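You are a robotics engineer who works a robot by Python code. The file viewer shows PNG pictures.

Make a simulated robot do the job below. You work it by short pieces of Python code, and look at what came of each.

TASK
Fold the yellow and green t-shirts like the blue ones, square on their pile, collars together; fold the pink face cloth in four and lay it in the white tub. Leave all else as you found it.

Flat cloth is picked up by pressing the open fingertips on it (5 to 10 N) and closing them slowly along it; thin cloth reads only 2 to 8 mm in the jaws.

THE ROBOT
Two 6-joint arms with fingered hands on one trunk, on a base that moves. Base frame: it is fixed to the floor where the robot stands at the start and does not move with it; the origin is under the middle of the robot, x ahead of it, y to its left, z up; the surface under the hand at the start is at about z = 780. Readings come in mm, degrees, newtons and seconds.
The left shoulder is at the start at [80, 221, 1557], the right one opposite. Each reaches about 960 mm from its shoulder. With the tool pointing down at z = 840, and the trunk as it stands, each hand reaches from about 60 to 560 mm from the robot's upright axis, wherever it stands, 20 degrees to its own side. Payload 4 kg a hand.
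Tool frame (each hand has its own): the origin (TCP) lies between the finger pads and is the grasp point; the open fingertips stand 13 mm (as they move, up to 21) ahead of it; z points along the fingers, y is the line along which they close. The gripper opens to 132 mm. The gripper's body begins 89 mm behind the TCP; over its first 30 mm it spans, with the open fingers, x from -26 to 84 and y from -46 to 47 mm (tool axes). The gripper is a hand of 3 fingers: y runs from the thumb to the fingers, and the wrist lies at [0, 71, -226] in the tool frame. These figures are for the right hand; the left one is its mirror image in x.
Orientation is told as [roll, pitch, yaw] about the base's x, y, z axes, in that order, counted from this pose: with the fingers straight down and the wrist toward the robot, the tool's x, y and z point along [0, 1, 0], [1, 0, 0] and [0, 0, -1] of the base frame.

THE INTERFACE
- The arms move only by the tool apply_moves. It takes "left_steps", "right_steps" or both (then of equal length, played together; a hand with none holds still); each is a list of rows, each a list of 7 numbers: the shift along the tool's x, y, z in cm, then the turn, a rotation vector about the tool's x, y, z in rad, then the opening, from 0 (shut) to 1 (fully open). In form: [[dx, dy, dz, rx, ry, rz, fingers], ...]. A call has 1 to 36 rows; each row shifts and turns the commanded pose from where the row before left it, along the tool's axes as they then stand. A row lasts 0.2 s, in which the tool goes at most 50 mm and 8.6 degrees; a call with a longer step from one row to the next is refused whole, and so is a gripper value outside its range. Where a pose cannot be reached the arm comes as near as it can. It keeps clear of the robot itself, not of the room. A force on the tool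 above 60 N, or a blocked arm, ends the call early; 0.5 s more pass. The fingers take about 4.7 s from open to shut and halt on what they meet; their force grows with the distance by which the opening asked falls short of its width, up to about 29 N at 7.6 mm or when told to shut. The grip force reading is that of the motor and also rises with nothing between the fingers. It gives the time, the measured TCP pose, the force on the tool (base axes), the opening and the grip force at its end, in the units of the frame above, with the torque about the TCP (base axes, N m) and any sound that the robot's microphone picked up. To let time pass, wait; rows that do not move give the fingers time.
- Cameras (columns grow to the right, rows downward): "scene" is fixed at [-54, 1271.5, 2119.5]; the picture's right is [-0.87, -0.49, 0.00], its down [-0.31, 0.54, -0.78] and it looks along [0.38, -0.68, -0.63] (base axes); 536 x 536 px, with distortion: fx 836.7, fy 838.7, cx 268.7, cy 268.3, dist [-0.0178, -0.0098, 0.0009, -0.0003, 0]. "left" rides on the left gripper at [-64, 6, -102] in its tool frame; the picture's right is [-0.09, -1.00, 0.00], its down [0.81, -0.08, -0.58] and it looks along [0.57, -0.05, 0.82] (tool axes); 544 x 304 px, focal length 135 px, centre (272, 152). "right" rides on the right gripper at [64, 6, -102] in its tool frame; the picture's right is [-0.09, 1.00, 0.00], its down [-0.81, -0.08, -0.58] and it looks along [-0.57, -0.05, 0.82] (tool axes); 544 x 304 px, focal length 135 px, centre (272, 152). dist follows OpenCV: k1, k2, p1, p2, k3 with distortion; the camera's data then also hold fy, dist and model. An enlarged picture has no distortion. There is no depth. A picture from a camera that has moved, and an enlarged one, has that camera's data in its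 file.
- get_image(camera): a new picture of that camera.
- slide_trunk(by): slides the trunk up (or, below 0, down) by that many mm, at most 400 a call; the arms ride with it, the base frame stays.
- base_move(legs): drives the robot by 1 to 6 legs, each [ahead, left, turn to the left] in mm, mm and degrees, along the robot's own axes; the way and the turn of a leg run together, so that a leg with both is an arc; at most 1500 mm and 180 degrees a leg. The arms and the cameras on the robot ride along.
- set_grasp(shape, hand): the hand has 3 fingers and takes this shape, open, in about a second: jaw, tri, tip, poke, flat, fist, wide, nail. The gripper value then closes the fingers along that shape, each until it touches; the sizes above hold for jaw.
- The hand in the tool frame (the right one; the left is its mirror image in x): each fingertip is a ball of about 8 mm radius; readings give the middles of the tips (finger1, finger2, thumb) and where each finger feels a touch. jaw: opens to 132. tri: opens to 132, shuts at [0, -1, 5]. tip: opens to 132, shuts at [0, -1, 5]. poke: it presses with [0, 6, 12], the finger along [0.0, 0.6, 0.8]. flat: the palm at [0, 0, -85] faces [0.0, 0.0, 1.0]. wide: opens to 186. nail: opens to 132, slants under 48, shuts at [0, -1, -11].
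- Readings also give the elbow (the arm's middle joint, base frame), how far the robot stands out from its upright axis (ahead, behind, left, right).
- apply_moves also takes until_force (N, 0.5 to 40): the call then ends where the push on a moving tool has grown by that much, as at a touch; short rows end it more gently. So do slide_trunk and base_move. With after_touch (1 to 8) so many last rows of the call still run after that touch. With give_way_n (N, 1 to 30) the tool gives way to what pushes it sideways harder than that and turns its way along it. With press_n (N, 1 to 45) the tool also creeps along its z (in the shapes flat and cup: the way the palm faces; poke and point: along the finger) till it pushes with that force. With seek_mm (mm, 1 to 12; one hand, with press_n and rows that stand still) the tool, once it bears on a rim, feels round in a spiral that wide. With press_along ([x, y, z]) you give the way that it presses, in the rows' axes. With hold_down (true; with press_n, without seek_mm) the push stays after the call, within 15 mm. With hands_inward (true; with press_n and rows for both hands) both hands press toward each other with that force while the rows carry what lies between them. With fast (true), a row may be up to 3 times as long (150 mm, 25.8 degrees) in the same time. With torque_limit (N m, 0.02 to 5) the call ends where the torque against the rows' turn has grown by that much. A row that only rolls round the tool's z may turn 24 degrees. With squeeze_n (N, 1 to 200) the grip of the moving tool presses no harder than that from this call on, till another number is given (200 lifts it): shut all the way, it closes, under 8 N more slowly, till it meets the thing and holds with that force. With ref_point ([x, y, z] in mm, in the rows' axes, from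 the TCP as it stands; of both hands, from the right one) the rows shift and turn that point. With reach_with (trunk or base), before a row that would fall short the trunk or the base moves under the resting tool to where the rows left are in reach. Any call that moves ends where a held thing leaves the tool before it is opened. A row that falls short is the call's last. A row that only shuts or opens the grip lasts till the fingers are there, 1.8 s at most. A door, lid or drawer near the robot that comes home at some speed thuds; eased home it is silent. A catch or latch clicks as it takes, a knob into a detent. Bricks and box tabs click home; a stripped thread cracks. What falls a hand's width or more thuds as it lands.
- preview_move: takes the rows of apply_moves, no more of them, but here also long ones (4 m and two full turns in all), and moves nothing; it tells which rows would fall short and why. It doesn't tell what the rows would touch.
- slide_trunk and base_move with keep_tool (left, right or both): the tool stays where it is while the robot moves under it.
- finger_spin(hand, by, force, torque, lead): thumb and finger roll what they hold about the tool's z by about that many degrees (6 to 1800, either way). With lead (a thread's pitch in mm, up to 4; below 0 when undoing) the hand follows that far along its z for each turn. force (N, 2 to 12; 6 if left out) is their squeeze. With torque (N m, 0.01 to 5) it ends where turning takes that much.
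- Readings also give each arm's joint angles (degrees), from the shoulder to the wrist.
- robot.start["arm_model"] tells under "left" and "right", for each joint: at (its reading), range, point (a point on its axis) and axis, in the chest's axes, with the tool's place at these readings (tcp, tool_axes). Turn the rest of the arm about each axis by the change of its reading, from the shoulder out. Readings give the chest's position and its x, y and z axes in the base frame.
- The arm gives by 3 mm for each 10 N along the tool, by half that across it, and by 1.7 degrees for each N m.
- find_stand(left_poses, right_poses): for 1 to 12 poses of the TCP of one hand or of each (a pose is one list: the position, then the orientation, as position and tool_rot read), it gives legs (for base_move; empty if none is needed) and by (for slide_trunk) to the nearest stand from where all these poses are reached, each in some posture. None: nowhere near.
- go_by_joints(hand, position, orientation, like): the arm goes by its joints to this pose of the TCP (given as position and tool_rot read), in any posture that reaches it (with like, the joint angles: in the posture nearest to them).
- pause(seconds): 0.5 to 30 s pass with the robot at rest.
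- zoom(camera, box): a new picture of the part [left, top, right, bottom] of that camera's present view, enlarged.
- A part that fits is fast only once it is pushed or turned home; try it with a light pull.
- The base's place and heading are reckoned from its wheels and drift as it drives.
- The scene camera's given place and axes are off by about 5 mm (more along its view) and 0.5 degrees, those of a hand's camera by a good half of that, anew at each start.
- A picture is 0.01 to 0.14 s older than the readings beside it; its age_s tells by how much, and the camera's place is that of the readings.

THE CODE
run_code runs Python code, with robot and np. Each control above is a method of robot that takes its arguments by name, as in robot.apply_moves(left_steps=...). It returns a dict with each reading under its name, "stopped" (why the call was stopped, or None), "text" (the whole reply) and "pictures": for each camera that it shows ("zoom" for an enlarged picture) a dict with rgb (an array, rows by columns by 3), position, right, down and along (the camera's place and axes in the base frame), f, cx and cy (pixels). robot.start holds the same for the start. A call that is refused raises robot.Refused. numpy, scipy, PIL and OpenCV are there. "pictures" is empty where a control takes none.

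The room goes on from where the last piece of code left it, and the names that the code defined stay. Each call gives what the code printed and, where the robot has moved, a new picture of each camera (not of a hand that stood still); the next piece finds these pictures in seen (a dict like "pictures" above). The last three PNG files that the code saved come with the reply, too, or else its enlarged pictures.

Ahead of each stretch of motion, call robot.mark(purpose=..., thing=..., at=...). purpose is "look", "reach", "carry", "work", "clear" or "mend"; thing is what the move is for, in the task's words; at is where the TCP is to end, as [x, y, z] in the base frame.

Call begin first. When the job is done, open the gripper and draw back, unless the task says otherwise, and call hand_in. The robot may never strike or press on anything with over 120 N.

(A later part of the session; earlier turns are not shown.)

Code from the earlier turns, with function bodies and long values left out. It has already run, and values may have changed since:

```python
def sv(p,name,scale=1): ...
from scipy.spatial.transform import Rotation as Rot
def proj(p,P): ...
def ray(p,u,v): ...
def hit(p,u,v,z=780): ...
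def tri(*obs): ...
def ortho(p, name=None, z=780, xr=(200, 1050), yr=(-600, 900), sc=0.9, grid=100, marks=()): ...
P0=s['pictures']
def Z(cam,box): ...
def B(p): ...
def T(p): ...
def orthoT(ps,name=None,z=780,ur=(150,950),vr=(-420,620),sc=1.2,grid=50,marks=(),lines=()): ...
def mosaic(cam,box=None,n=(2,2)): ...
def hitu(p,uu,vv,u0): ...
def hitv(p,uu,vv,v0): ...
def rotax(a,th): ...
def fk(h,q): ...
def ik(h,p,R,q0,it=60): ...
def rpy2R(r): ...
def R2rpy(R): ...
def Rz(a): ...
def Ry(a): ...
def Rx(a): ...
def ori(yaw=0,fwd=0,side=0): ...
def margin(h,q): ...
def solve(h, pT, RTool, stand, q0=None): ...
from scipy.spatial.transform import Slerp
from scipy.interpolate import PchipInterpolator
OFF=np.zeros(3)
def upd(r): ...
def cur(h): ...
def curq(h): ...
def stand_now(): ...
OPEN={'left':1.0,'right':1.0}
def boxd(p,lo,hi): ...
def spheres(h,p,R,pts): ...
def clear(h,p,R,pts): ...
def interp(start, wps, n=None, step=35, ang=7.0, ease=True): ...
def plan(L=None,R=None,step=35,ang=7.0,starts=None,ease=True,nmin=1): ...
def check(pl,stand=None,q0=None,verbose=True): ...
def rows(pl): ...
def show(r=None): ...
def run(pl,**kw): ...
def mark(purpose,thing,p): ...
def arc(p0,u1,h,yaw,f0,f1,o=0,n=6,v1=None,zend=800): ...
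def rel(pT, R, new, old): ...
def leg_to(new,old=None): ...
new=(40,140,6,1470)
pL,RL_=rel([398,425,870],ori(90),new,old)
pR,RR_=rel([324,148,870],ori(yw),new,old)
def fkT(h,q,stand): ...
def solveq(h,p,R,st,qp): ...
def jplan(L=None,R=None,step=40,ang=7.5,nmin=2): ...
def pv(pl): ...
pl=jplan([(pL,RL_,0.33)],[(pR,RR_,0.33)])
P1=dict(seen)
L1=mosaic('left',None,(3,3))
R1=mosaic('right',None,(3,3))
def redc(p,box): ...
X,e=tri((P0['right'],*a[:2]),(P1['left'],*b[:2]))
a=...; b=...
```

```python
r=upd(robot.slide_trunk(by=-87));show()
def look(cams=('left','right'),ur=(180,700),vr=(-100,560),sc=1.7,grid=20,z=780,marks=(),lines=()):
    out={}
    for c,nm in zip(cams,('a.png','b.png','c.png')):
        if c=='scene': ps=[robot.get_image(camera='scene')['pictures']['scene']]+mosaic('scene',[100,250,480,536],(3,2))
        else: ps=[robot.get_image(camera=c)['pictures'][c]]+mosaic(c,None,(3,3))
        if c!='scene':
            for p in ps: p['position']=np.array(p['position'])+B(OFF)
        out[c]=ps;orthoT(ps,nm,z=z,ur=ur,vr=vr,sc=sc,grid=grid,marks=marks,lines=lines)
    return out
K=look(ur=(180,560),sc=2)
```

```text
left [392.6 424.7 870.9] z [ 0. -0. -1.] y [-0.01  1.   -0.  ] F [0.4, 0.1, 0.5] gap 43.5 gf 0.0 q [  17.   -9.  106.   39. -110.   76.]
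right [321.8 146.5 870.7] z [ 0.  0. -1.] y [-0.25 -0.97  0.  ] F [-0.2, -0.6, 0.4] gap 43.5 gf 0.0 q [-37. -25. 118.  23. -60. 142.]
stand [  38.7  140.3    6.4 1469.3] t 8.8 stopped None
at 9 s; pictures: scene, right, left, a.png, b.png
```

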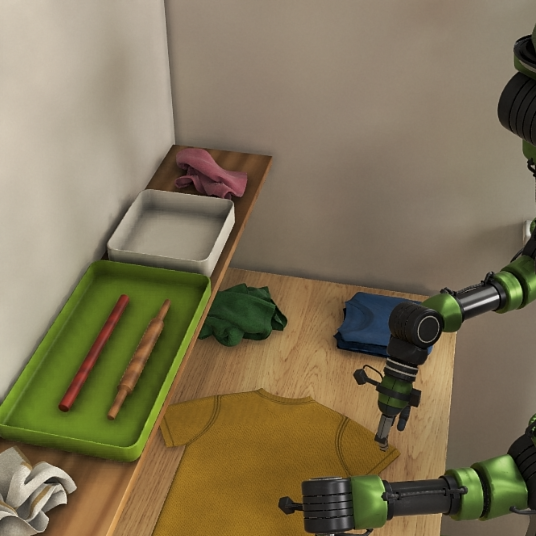

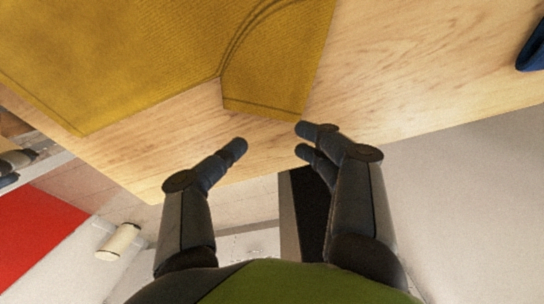

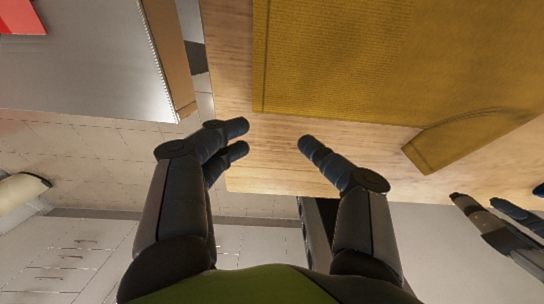

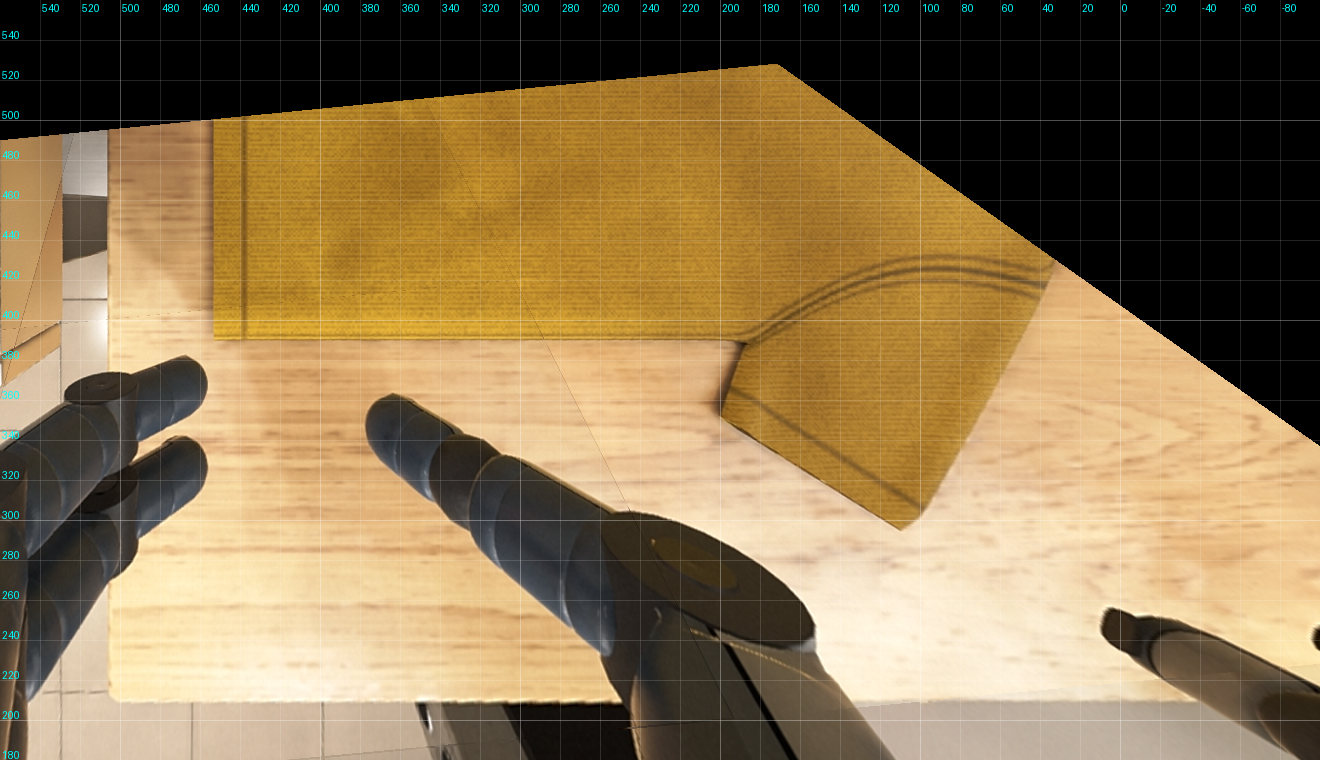

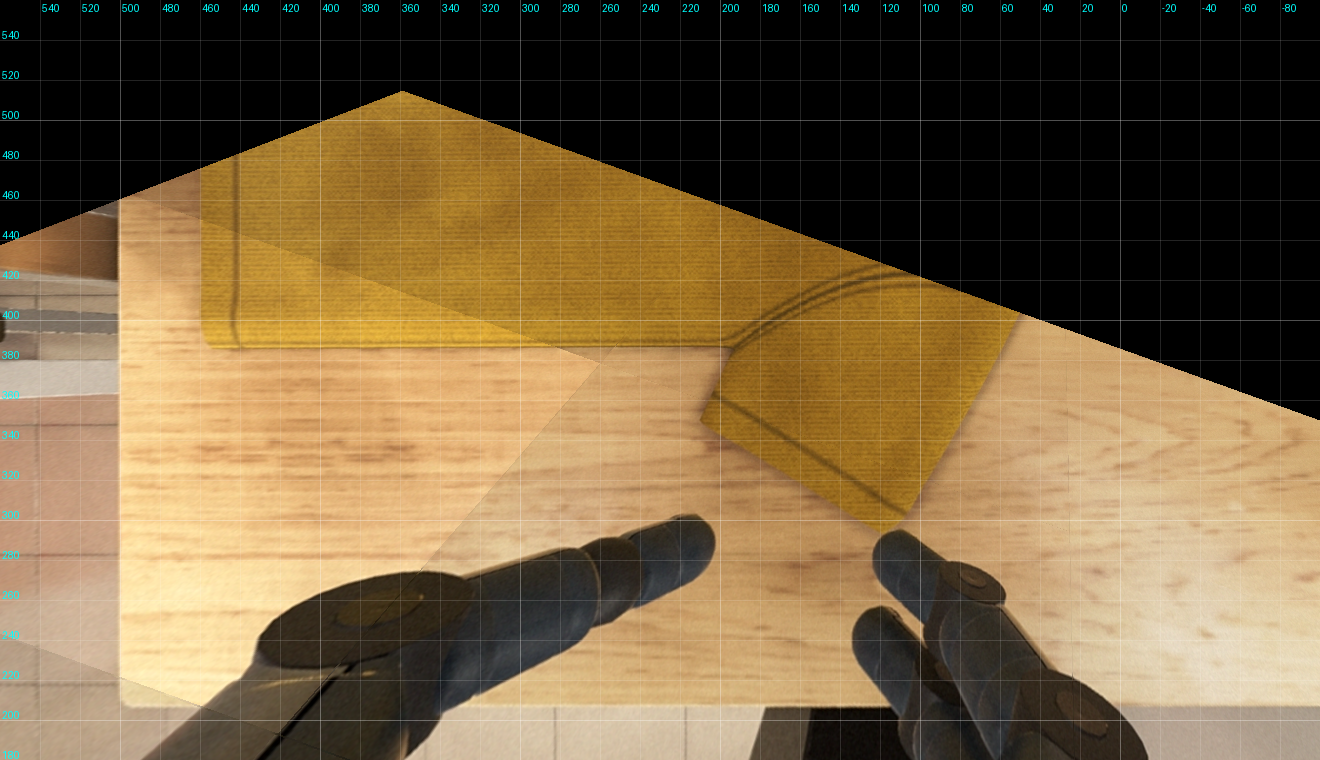

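```python
gL=np.array([403,416,801.]);gR=np.array([331,143,801.])
mark('reach','yellow t-shirt',[331,143,795])
r=run(plan([(gL,ori(90),0.33)],[(gR,ori(-105),0.33)],step=25))
z0=[[0,0,0,0,0,0,0.33]]*4
r=upd(robot.apply_moves(left_steps=z0,right_steps=z0,press_n=7));show();print(r['text'][:900])
```

```text
left [403.1 415.8 795.9] z [ 0.01  0.   -1.  ] y [-0.01  1.    0.  ] F [-0.7, 1.2, 6.6] gap 43.8 gf 0.1 q [ 15.  -7.  91.  37. -99.  70.]
right [330.5 142.5 795.6] z [-0. -0. -1.] y [-0.26 -0.97  0.  ] F [-0.3, -0.6, 8.0] gap 43.8 gf 0.2 q [-34. -22. 104.  28. -51. 134.]
stand [  38.7  140.3    6.4 1469.5] t 11.6 stopped None
time_s: 11.6
left_position: [268.4, 513.2, 795.9]
left_tool_rot: [-0.3, -0.2, 106.8]
left_wrist_force: [-0.7, 1.2, 6.6]
left_mean force: [0.19, 0.56, 3.48]
left_moment: [0.11, 0.12, 0.04]
left_finger_gap: 43.8
left_gripper_force: 0.1
left_shape: jaw
left_fingertips: [[-12.0, 29.7, 4.8], [11.3, 30.2, 5.4], [0.3, -30.9, 3.6]]
left_joint angles: [14.9, -6.7, 0.0, 91.1, 37.3, -98.6, 70.0]
left_elbow: [-20.0, 374.0, 1093.0]
right_position: [276.4, 230.5, 795.6]
right_tool_rot: [0.0, -0.1, -88.4]
right_wrist_force: [-0.3, -0.6, 8.0]
right_mean force: [-0.59, -0.43, 3.36]
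right_moment: [-0.14, -0.16, 0.0]
right_finger_gap: 43.8
right_gripper_force: 0.2
right_shape: jaw
right_fingertips: [[12.1, 29.7, 5.0], [-12.2, 29.9, 3.9], [0.9, -30.4, 4.6]]
right_joint angles: [-34.5, -22.3, 0.0, 104.1, 27.9, -50.6, 133.8]
right_elbow: [98.0, -120.0, 1108.1]
left joints allow a turn about the tool's z of: [
at 12 s; pictures: scene, right, left
```

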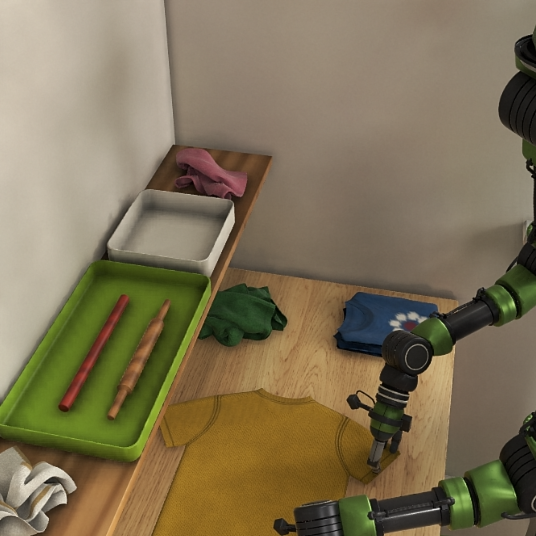

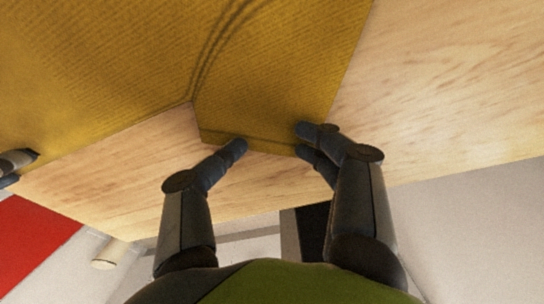

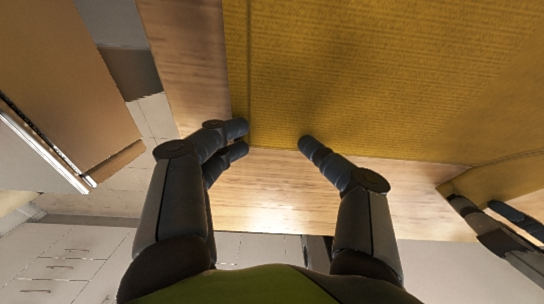

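```python
def close_rows(o0,n=8,dy=0,extra=3):
    return [[0,dy/10/n,0,0,0,0,float(o0*(1-(i+1)/n))] for i in range(n)]+[[0,0,0,0,0,0,0]]*extra
mark('work','yellow t-shirt',[335,160,795])
r=upd(robot.apply_moves(left_steps=close_rows(0.33,8,-18),right_steps=close_rows(0.33,8,-12),press_n=7));OPEN.update(left=0,right=0);show()
print([l for l in r['text'].split('\n') if 'touch' in l or 'feel' in l])
a=Z('left',[190,80,370,200]);b=Z('right',[190,80,370,200])
```

```text
left [403.3 398.4 793.2] z [ 0.01  0.   -1.  ] y [-0.01  1.    0.  ] F [-0.2, 2.2, 9.2] gap 11.1 gf 29.0 q [ 12.  -8.  91.  38. -96.  72.]
right [333.7 153.4 791.8] z [-0. -0. -1.] y [-0.26 -0.97  0.  ] F [-0.8, -2.2, 8.3] gap 5.4 gf 29.2 q [-36. -21. 102.  27. -50. 136.]
stand [  38.7  140.3    6.4 1469.5] t 14.5 stopped None
[]
at 15 s; pictures: scene, right, left, 096_zoom.png, 097_zoom.png
```

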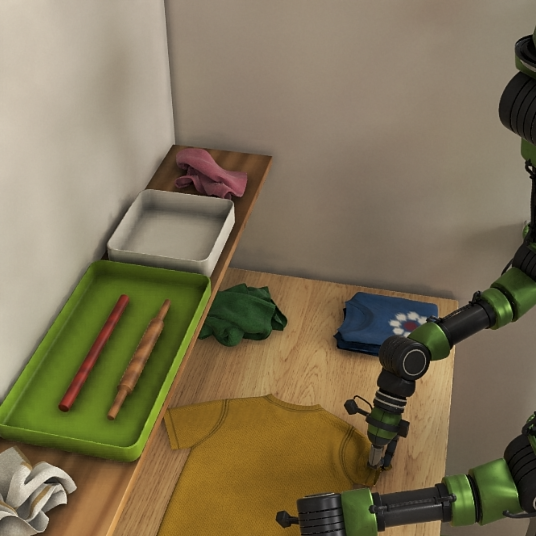

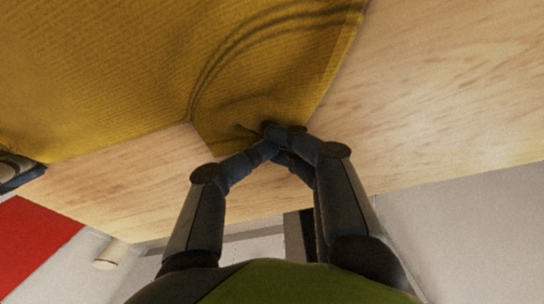

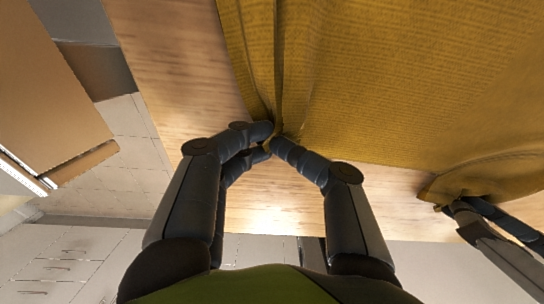

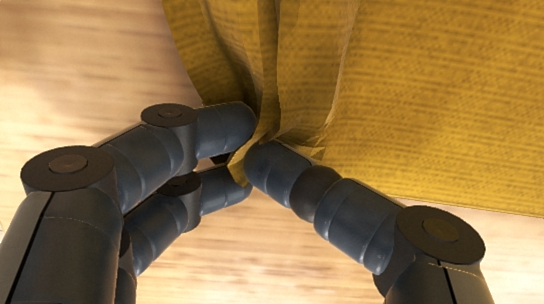

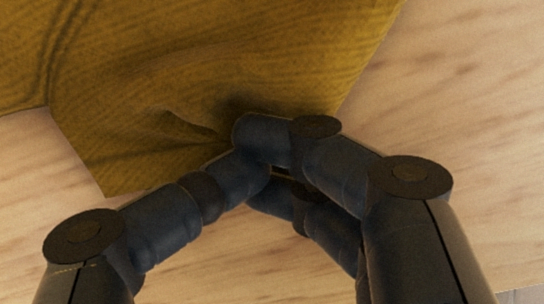

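```python
cl,cr=cur('left')[0],cur('right')[0]
mark('work','yellow t-shirt',cr+[-70,-8,20])
r=run(plan([(cl+[-8,0,14],ori(90),0),(cl+[-70,2,18],ori(90),0)],[(cr+[-8,-2,14],ori(-105),0),(cr+[-70,-8,20],ori(-105),0)],step=18));show()
K=look(('scene','left','right'),ur=(180,800),vr=(-60,520),sc=1.6)
```

```text
left [333.2 400.7 808.5] z [-0.01 -0.   -1.  ] y [ 0.  1. -0.] F [0.8, 0.3, 0.4] gap 9.3 gf 29.1 q [  17.  -17.  102.   37. -102.   69.]
right [263.5 145.3 808.4] z [ 0.01  0.   -1.  ] y [-0.26 -0.97 -0.  ] F [-0.7, -0.3, 0.4] gap 2.4 gf 29.6 q [-50. -29. 111.  17. -44. 152.]
stand [  38.7  140.3    6.4 1469.4] t 16.4 stopped None
at 16 s; pictures: scene, right, left, a.png, b.png, c.png
```

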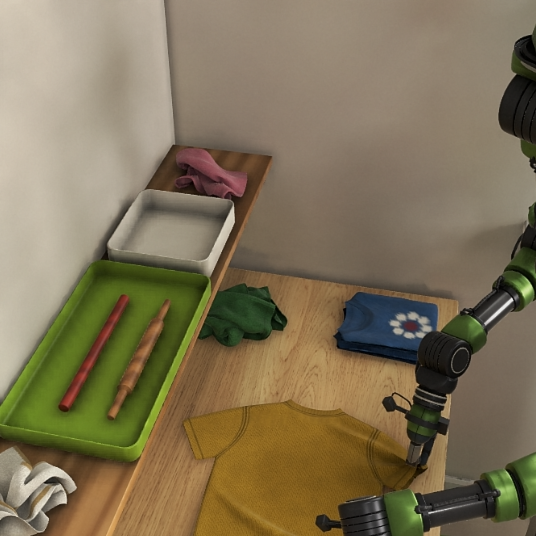

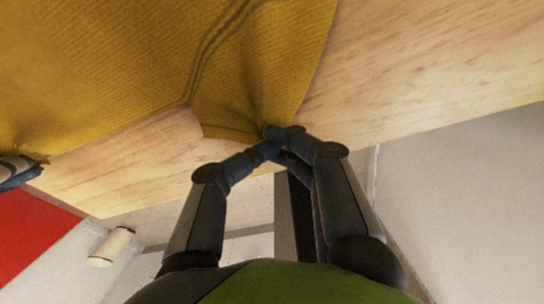

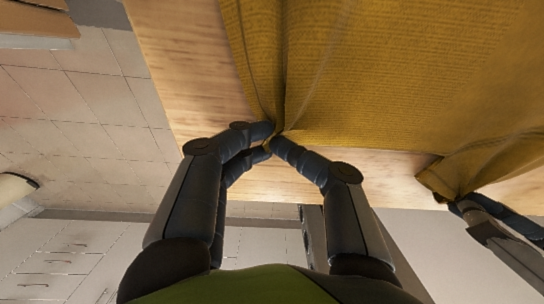

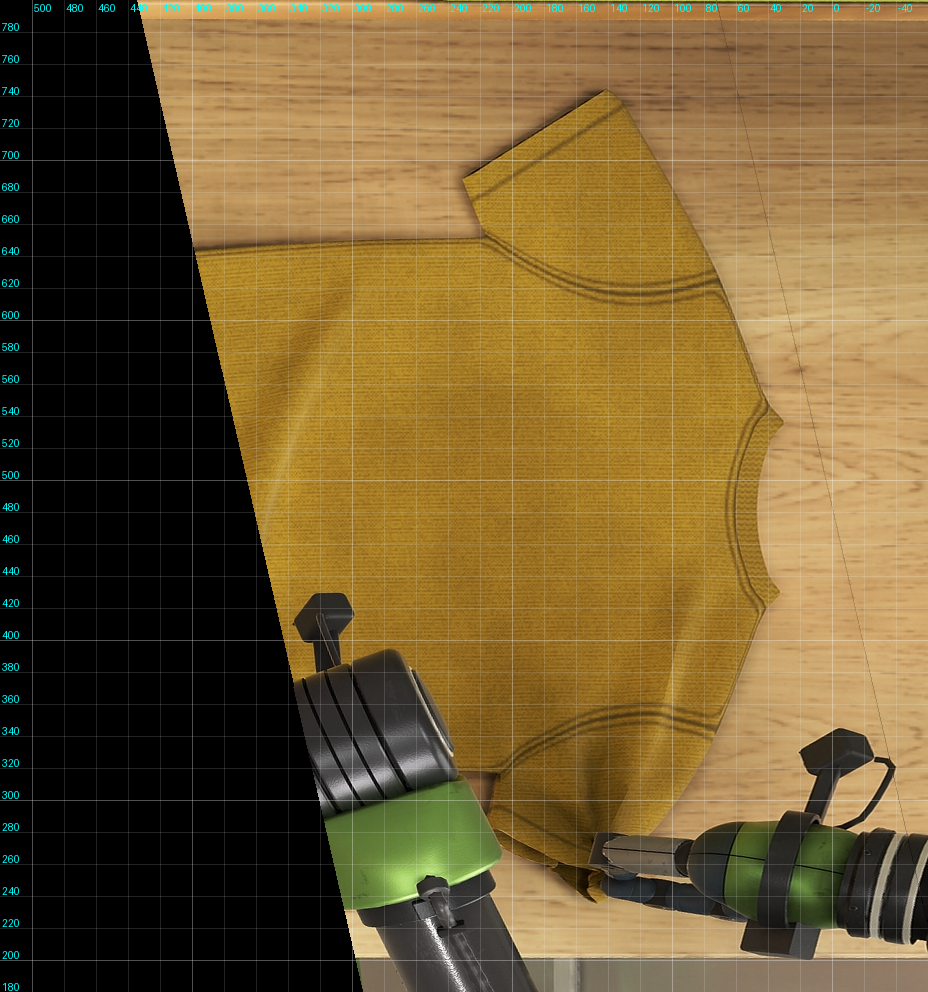

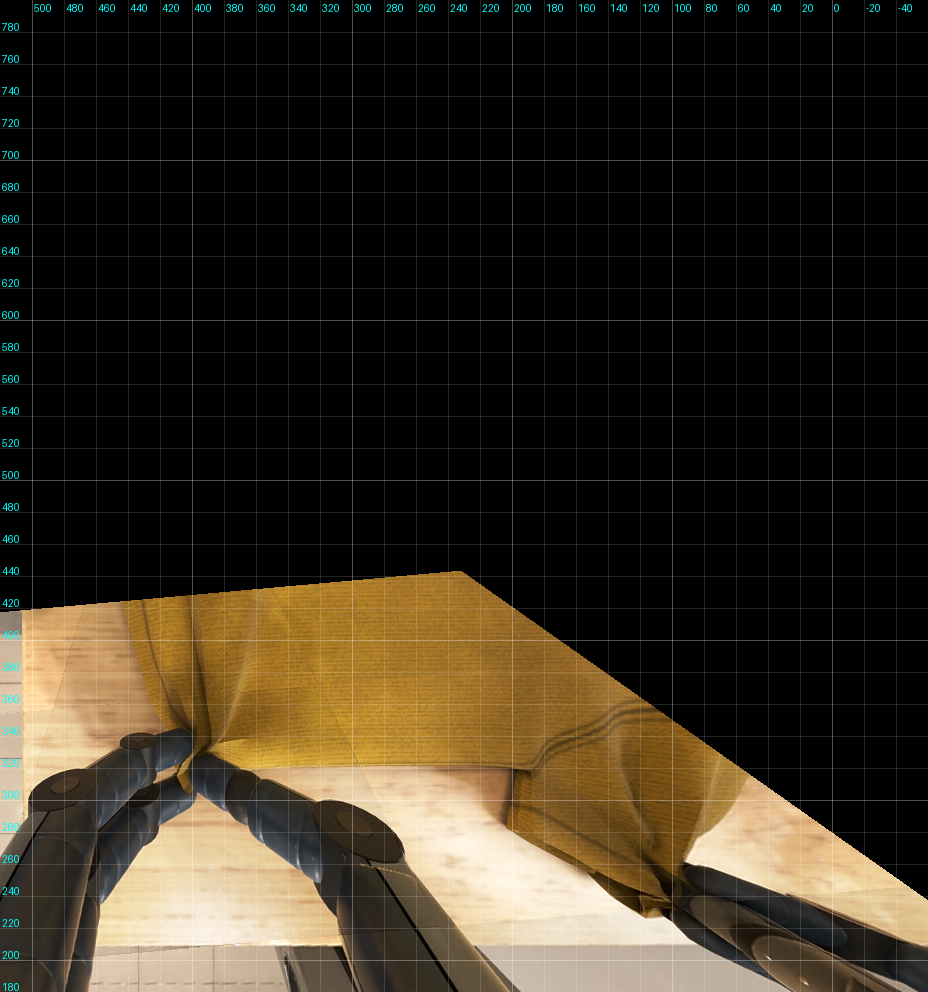

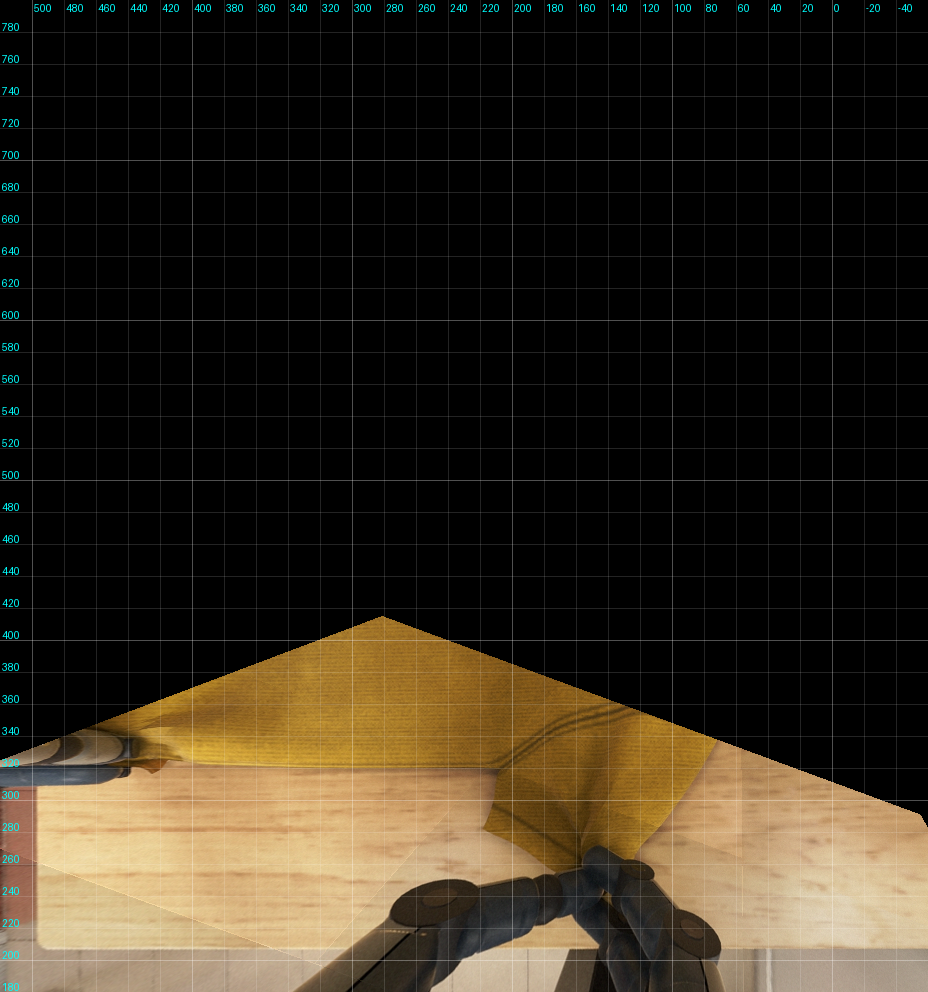

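```python
cl,cr=cur('left')[0],cur('right')[0]
pl=plan(arc(cl,459,42,90,0,-25,zend=805,v1=402),arc(cr,527,90,-105,0,-28,zend=807,v1=147),step=25);check(pl)
if pv(pl):
    mark('work','yellow t-shirt',[527,147,807])
    r=run(pl);show()
    K=look(('scene','left','right'),ur=(280,780),vr=(-60,520),sc=1.6)
```

```text
left {'n': 15, 'err': np.float64(0.1), 'margin': 3, 'jump': 6, 'clear': (51, 'table', 15), 'q': array([   6.,   17.,   60.,   35., -107.,   88.])}
right {'n': 15, 'err': np.float64(0.0), 'margin': 20, 'jump': 11, 'clear': (26, 'shelf', 13), 'q': array([-11.,  22.,  54.,  42., -80., 123.])}
arm-arm 173
['every row is in reach']
STOP stopped in row 10 (right hand): the held thing left the tool; the commanded pose is now the measured one
left [416.5 400.9 845.5] z [-0.26  0.   -0.97] y [ 0.01  1.   -0.  ] F [0.5, 0.2, 0.2] gap 9.0 gf 29.4 q [   9.    2.   89.   38. -112.   88.]
right [439.5 146.7 890.5] z [-0.29  0.   -0.96] y [-0.25 -0.97  0.07] F [-1.2, -0.1, 0.7] gap 0.6 gf 8.5 q [-17.  -1. 100.  37. -86. 136.]
stand [  38.7  140.3    6.4 1469.4] t 19.0 stopped stopped in row 10 (right hand): the held thing left the tool; the commanded pose is now the measured one
at 19 s; pictures: scene, right, left, a.png, b.png, c.png
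```

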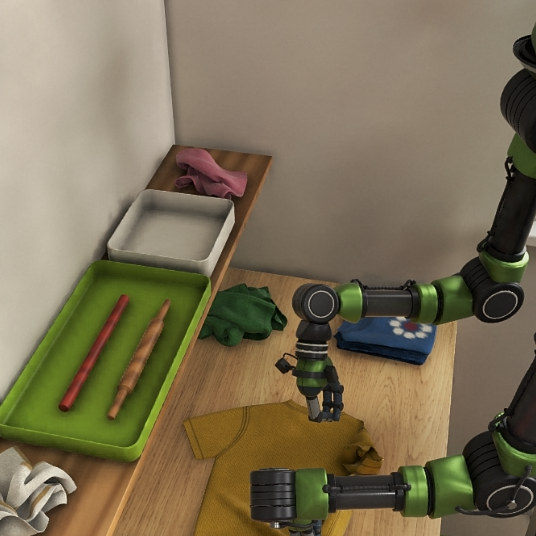

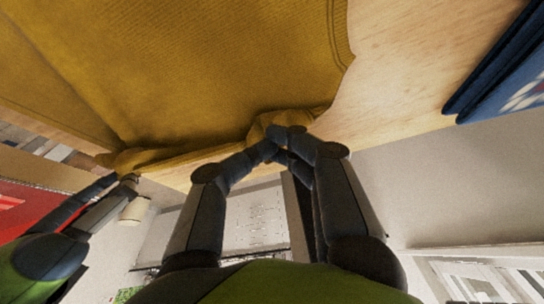

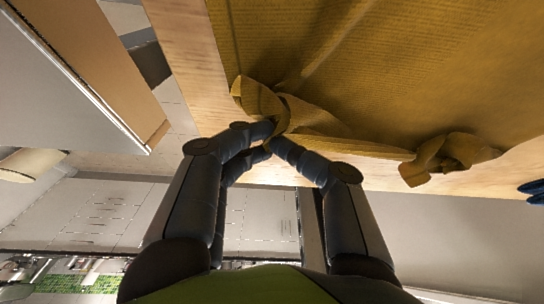

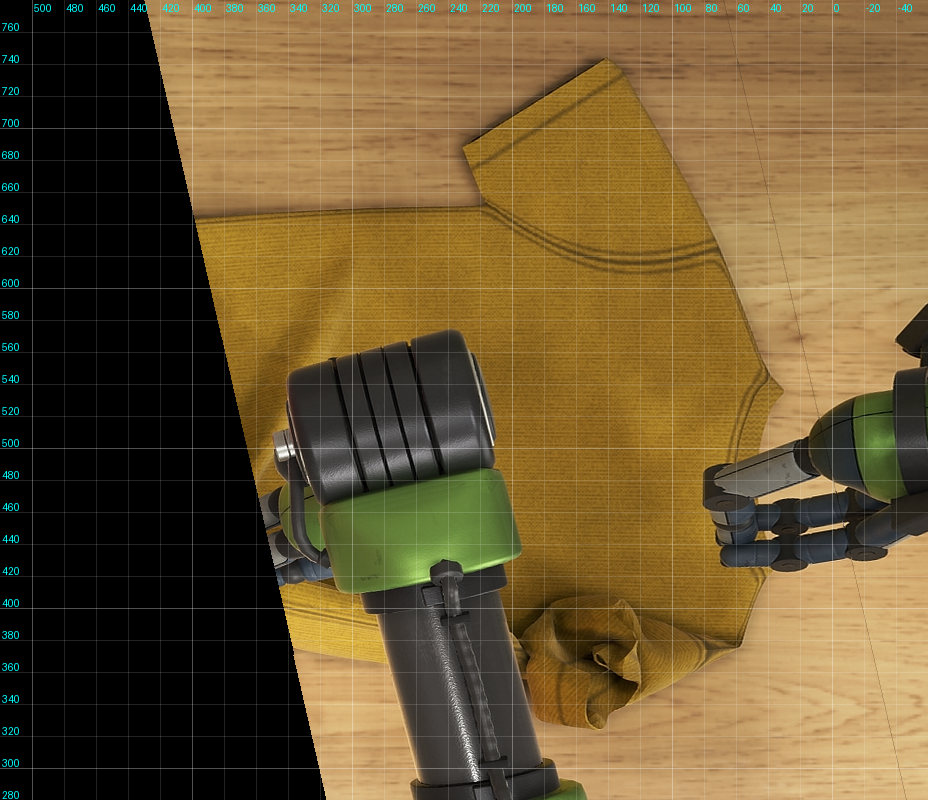

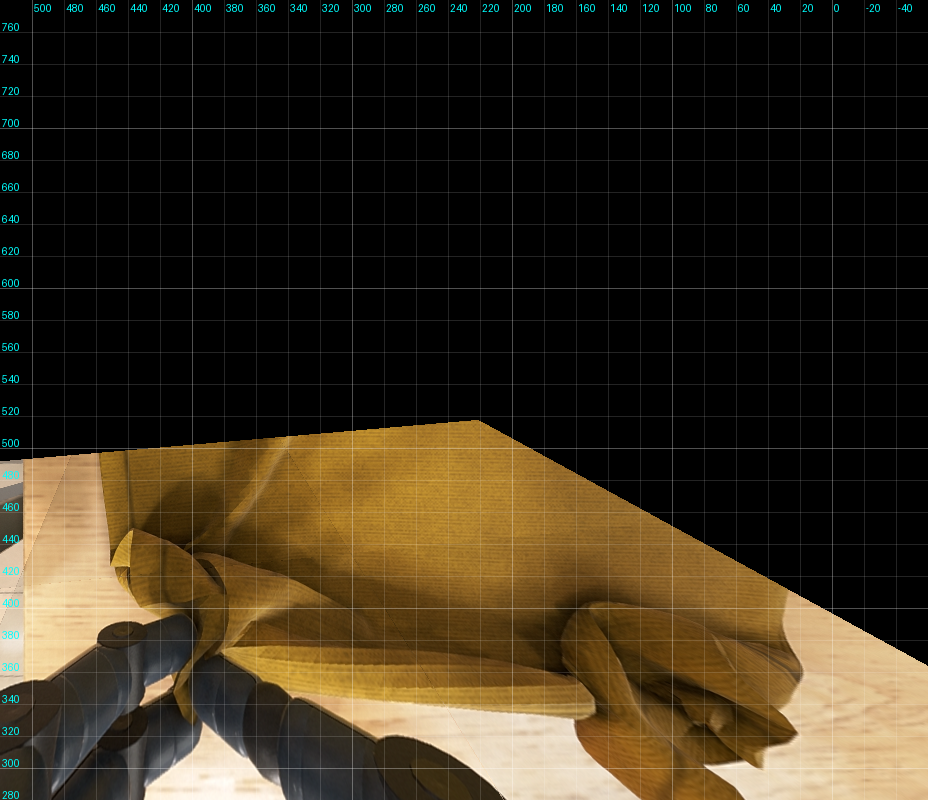

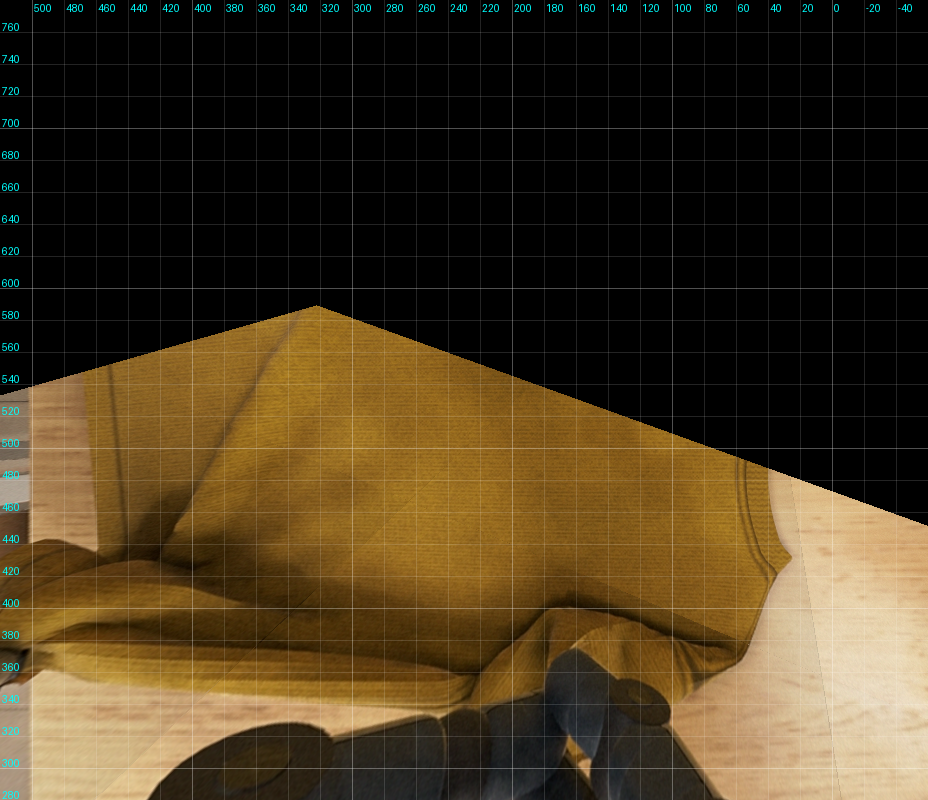

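```python
a=Z('scene',[325,410,395,480]);b=Z('left',[385,115,515,200]);c=Z('right',[210,80,370,190])
sv(a,'a.png',1.8);sv(b,'b.png',2);sv(c,'c.png',2)
```

```text
at 19 s; pictures: a.png, b.png, c.png
```

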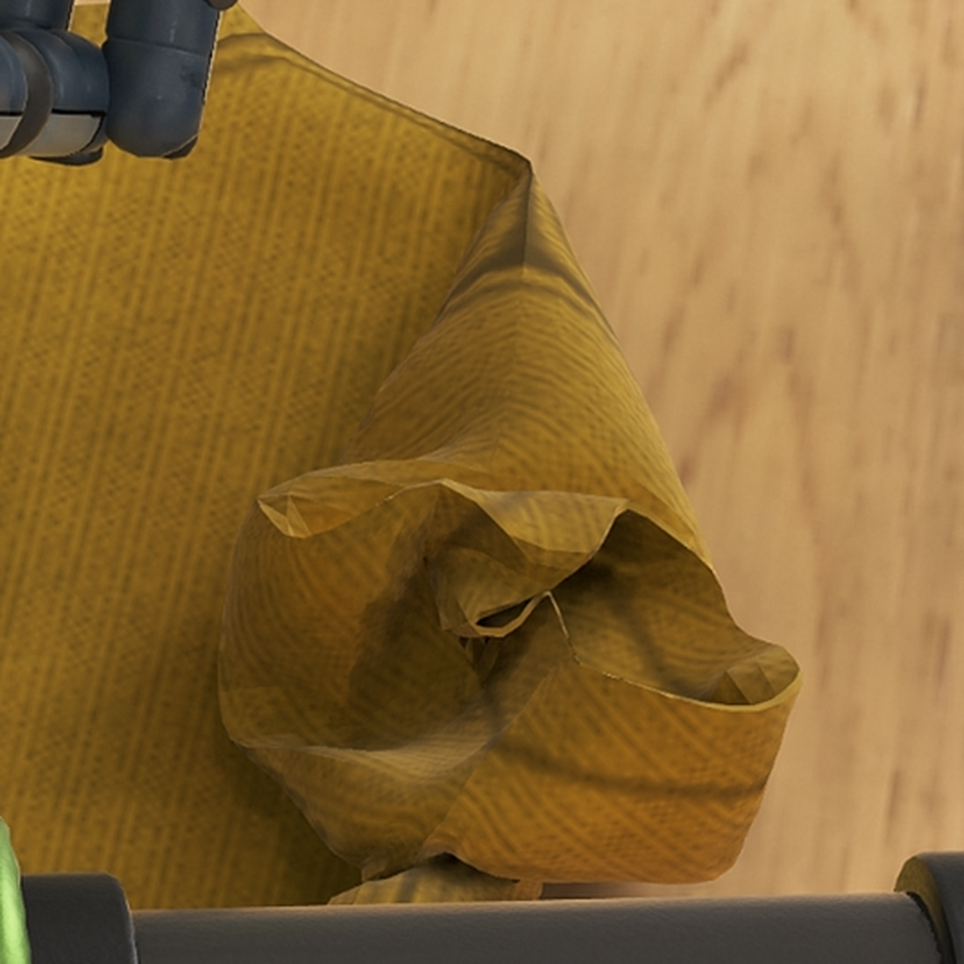

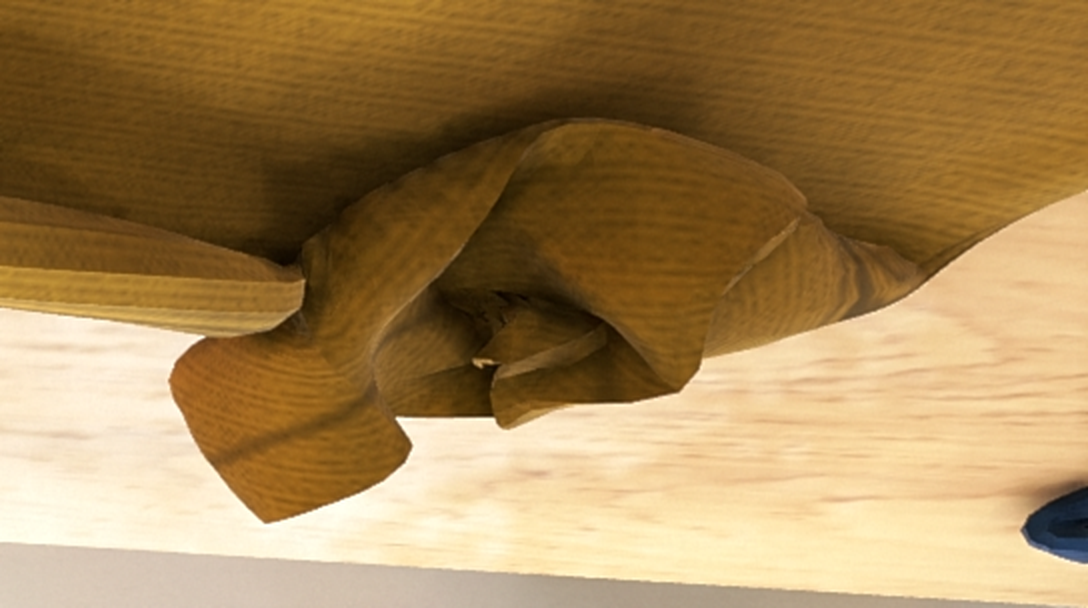

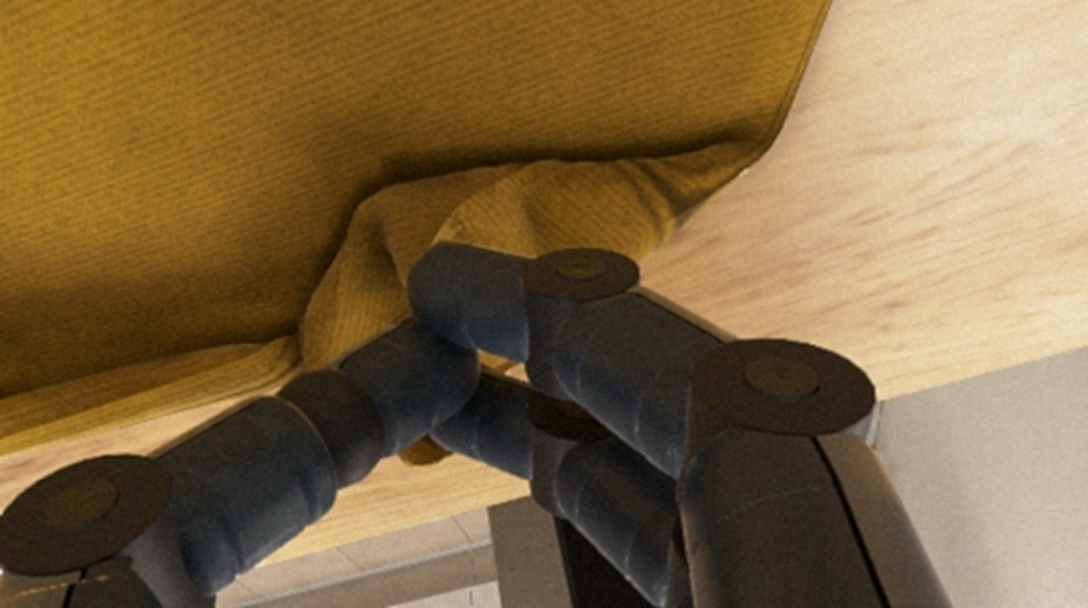

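```python
for sa,sb in (((800,675),(265,522)),((258,500),(683,392)),((258,500),(510,428)),((625,500),(510,428)),((440,480),(510,428)),((550,593),(480,362)),((530,165),(922,275)),((605,675),(410,445)),((230,740),(560,122))):
    X,e=tri((a,sa[0]/1.8,sa[1]/1.8),(b,sb[0]/2,sb[1]/2));print(sa,sb,np.round(T(X)),np.round(e,1))
print(T(b['position']),T(c['position']))
for sc_ in ((440,245),(425,455),(760,150)):
    print([np.round(T(hit(c,sc_[0]/2,sc_[1]/2,z))) for z in (785,810,835)])
for sa in ((258,500),(440,480),(625,500),(800,675)):
    print(sa,[np.round(T(hit(a,sa[0]/1.8,sa[1]/1.8,z))) for z in (785,810,835)])
```

```text
(800, 675) (265, 522) [326. 180. 827.] [4.5 4.5]
(258, 500) (683, 392) [401. 184. 842.] [0.8 0.8]
(258, 500) (510, 428) [395. 196. 848.] [8.7 8.7]
(625, 500) (510, 428) [355. 148. 819.] [4.3 4.3]
(440, 480) (510, 428) [375. 170. 833.] [3.5 3.5]
(550, 593) (480, 362) [364. 158. 809.] [5.2 5.2]
(530, 165) (922, 275) [379.  65. 792.] [5.5 5.5]
(605, 675) (410, 445) [355. 180. 824.] [7.8 7.8]
(230, 740) (560, 122) [407. 177. 789.] [6.6 6.6]
[506.30321247 406.85658044 925.6       ] [527.83018307 124.62001382 969.1       ]
[array([378., 160., 785.]), array([398., 155., 810.]), array([419., 150., 835.])]
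[array([271., 205., 785.]), array([306., 194., 810.]), array([341., 183., 835.])]
[array([372.,  61., 785.]), array([393.,  70., 810.]), array([415.,  78., 835.])]
(258, 500) [array([405., 136., 785.]), array([404., 157., 810.]), array([402., 177., 835.])]
(440, 480) [array([380., 126., 785.]), array([379., 147., 810.]), array([377., 168., 835.])]
(625, 500) [array([353., 124., 785.]), array([352., 145., 810.]), array([351., 166., 835.])]
(800, 675) [array([324., 150., 785.]), array([324., 170., 810.]), array([323., 191., 835.])]
at 19 s; pictures: none, as the robot has not moved
```

```python
Rg=ori(-40,12)
pl=plan(None,[([392,160,878],ori(-55,8),0.45),([380,163,858],Rg,0.45),([386,163,821],Rg,0.45)],step=25);check(pl)
if pv(pl):
    mark('mend','yellow t-shirt',[386,163,821])
    r=run(pl);show()
    a=Z('scene',[325,410,395,480]);b=Z('left',[385,115,515,200]);c=Z('right',[190,70,370,200])
    sv(a,'a.png',1.5);sv(b,'b.png',1.5);sv(c,'c.png',1.5)
```

```text
right {'n': 13, 'err': np.float64(0.1), 'margin': 20, 'jump': 6, 'clear': (72, 'table', 13), 'q': array([-31., -10., 100.,  32., -90.,  74.])}
['every row is in reach']
left [417.4 401.4 845.3] z [-0.26 -0.   -0.97] y [ 0.  1. -0.] F [0.9, -0.2, 0.3] gap 9.0 gf 29.4 q [   9.    2.   88.   38. -112.   88.]
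right [386.3 163.3 821.5] z [ 0.2   0.   -0.98] y [ 0.75 -0.64  0.15] F [0.8, 0.6, 1.1] gap 58.8 gf 0.0 q [-31. -10. 100.  32. -90.  74.]
stand [  38.7  140.3    6.4 1469.4] t 22.6 stopped None
at 23 s; pictures: scene, right, a.png, b.png, c.png
```

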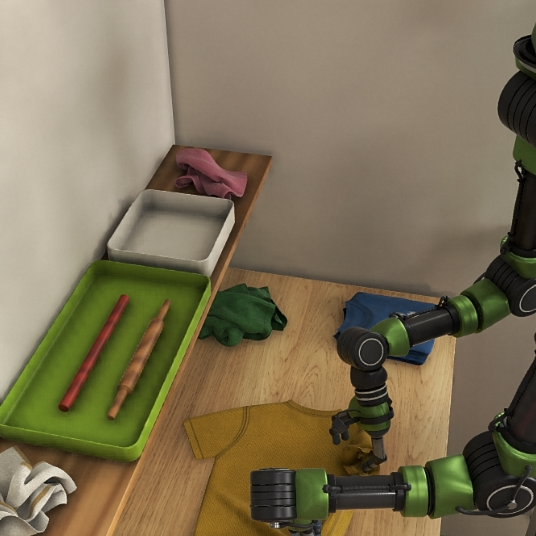

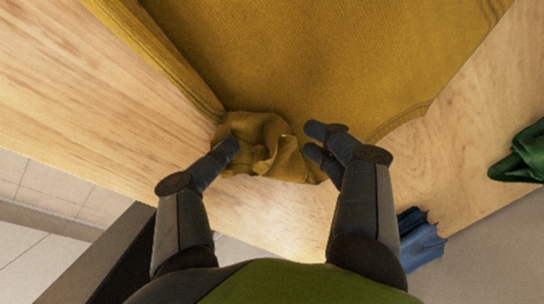

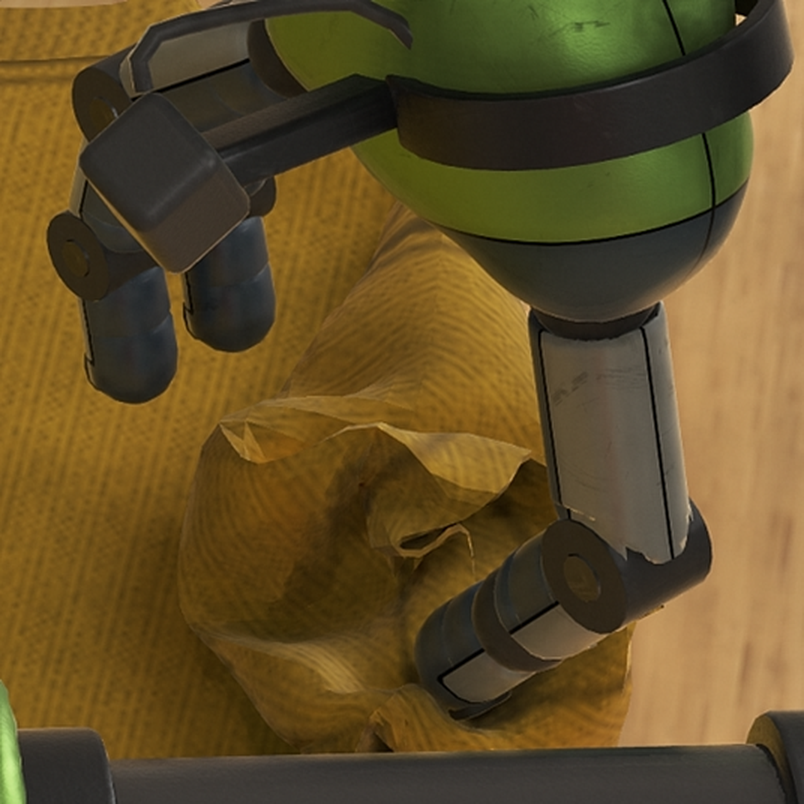

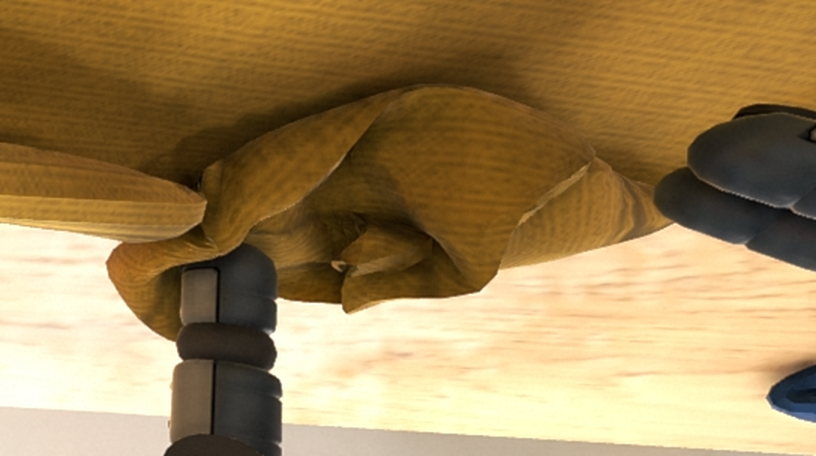

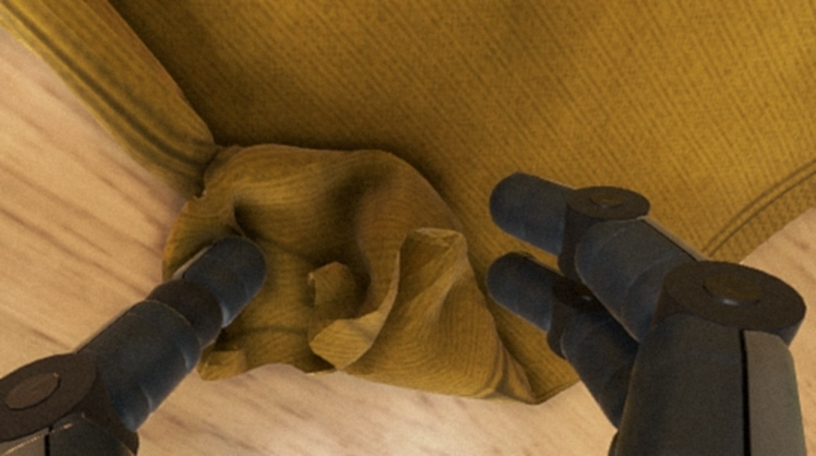

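```python
c0=cur('right')[0]
pl=plan(None,[(c0+[-1,-3,-7],Rg,0.3),(c0+[-1,-4,-9],Rg,0.0)],nmin=7,ease=False)
rw=rows(pl);rw['right_steps']+=[[0,0,0,0,0,0,0]]*3
r=upd(robot.apply_moves(**rw));OPEN['right']=0;show()
a=Z('scene',[325,410,395,480]);b=Z('left',[385,115,515,200]);c=Z('right',[190,70,370,200])
sv(a,'a.png',1.5);sv(b,'b.png',1.5);sv(c,'c.png',1.5)
```

```text
left [417.5 401.4 845.2] z [-0.26 -0.   -0.97] y [ 0.  1. -0.] F [0.8, -0.3, 0.2] gap 9.0 gf 28.6 q [   9.    2.   88.   38. -112.   88.]
right [385.4 159.1 811.6] z [ 0.21 -0.01 -0.98] y [ 0.75 -0.64  0.16] F [-0.3, 0.2, 0.8] gap 9.9 gf 28.5 q [-31. -10.  98.  31. -89.  73.]
stand [  38.7  140.3    6.4 1469.4] t 25.2 stopped None
at 25 s; pictures: scene, right, a.png, b.png, c.png
```

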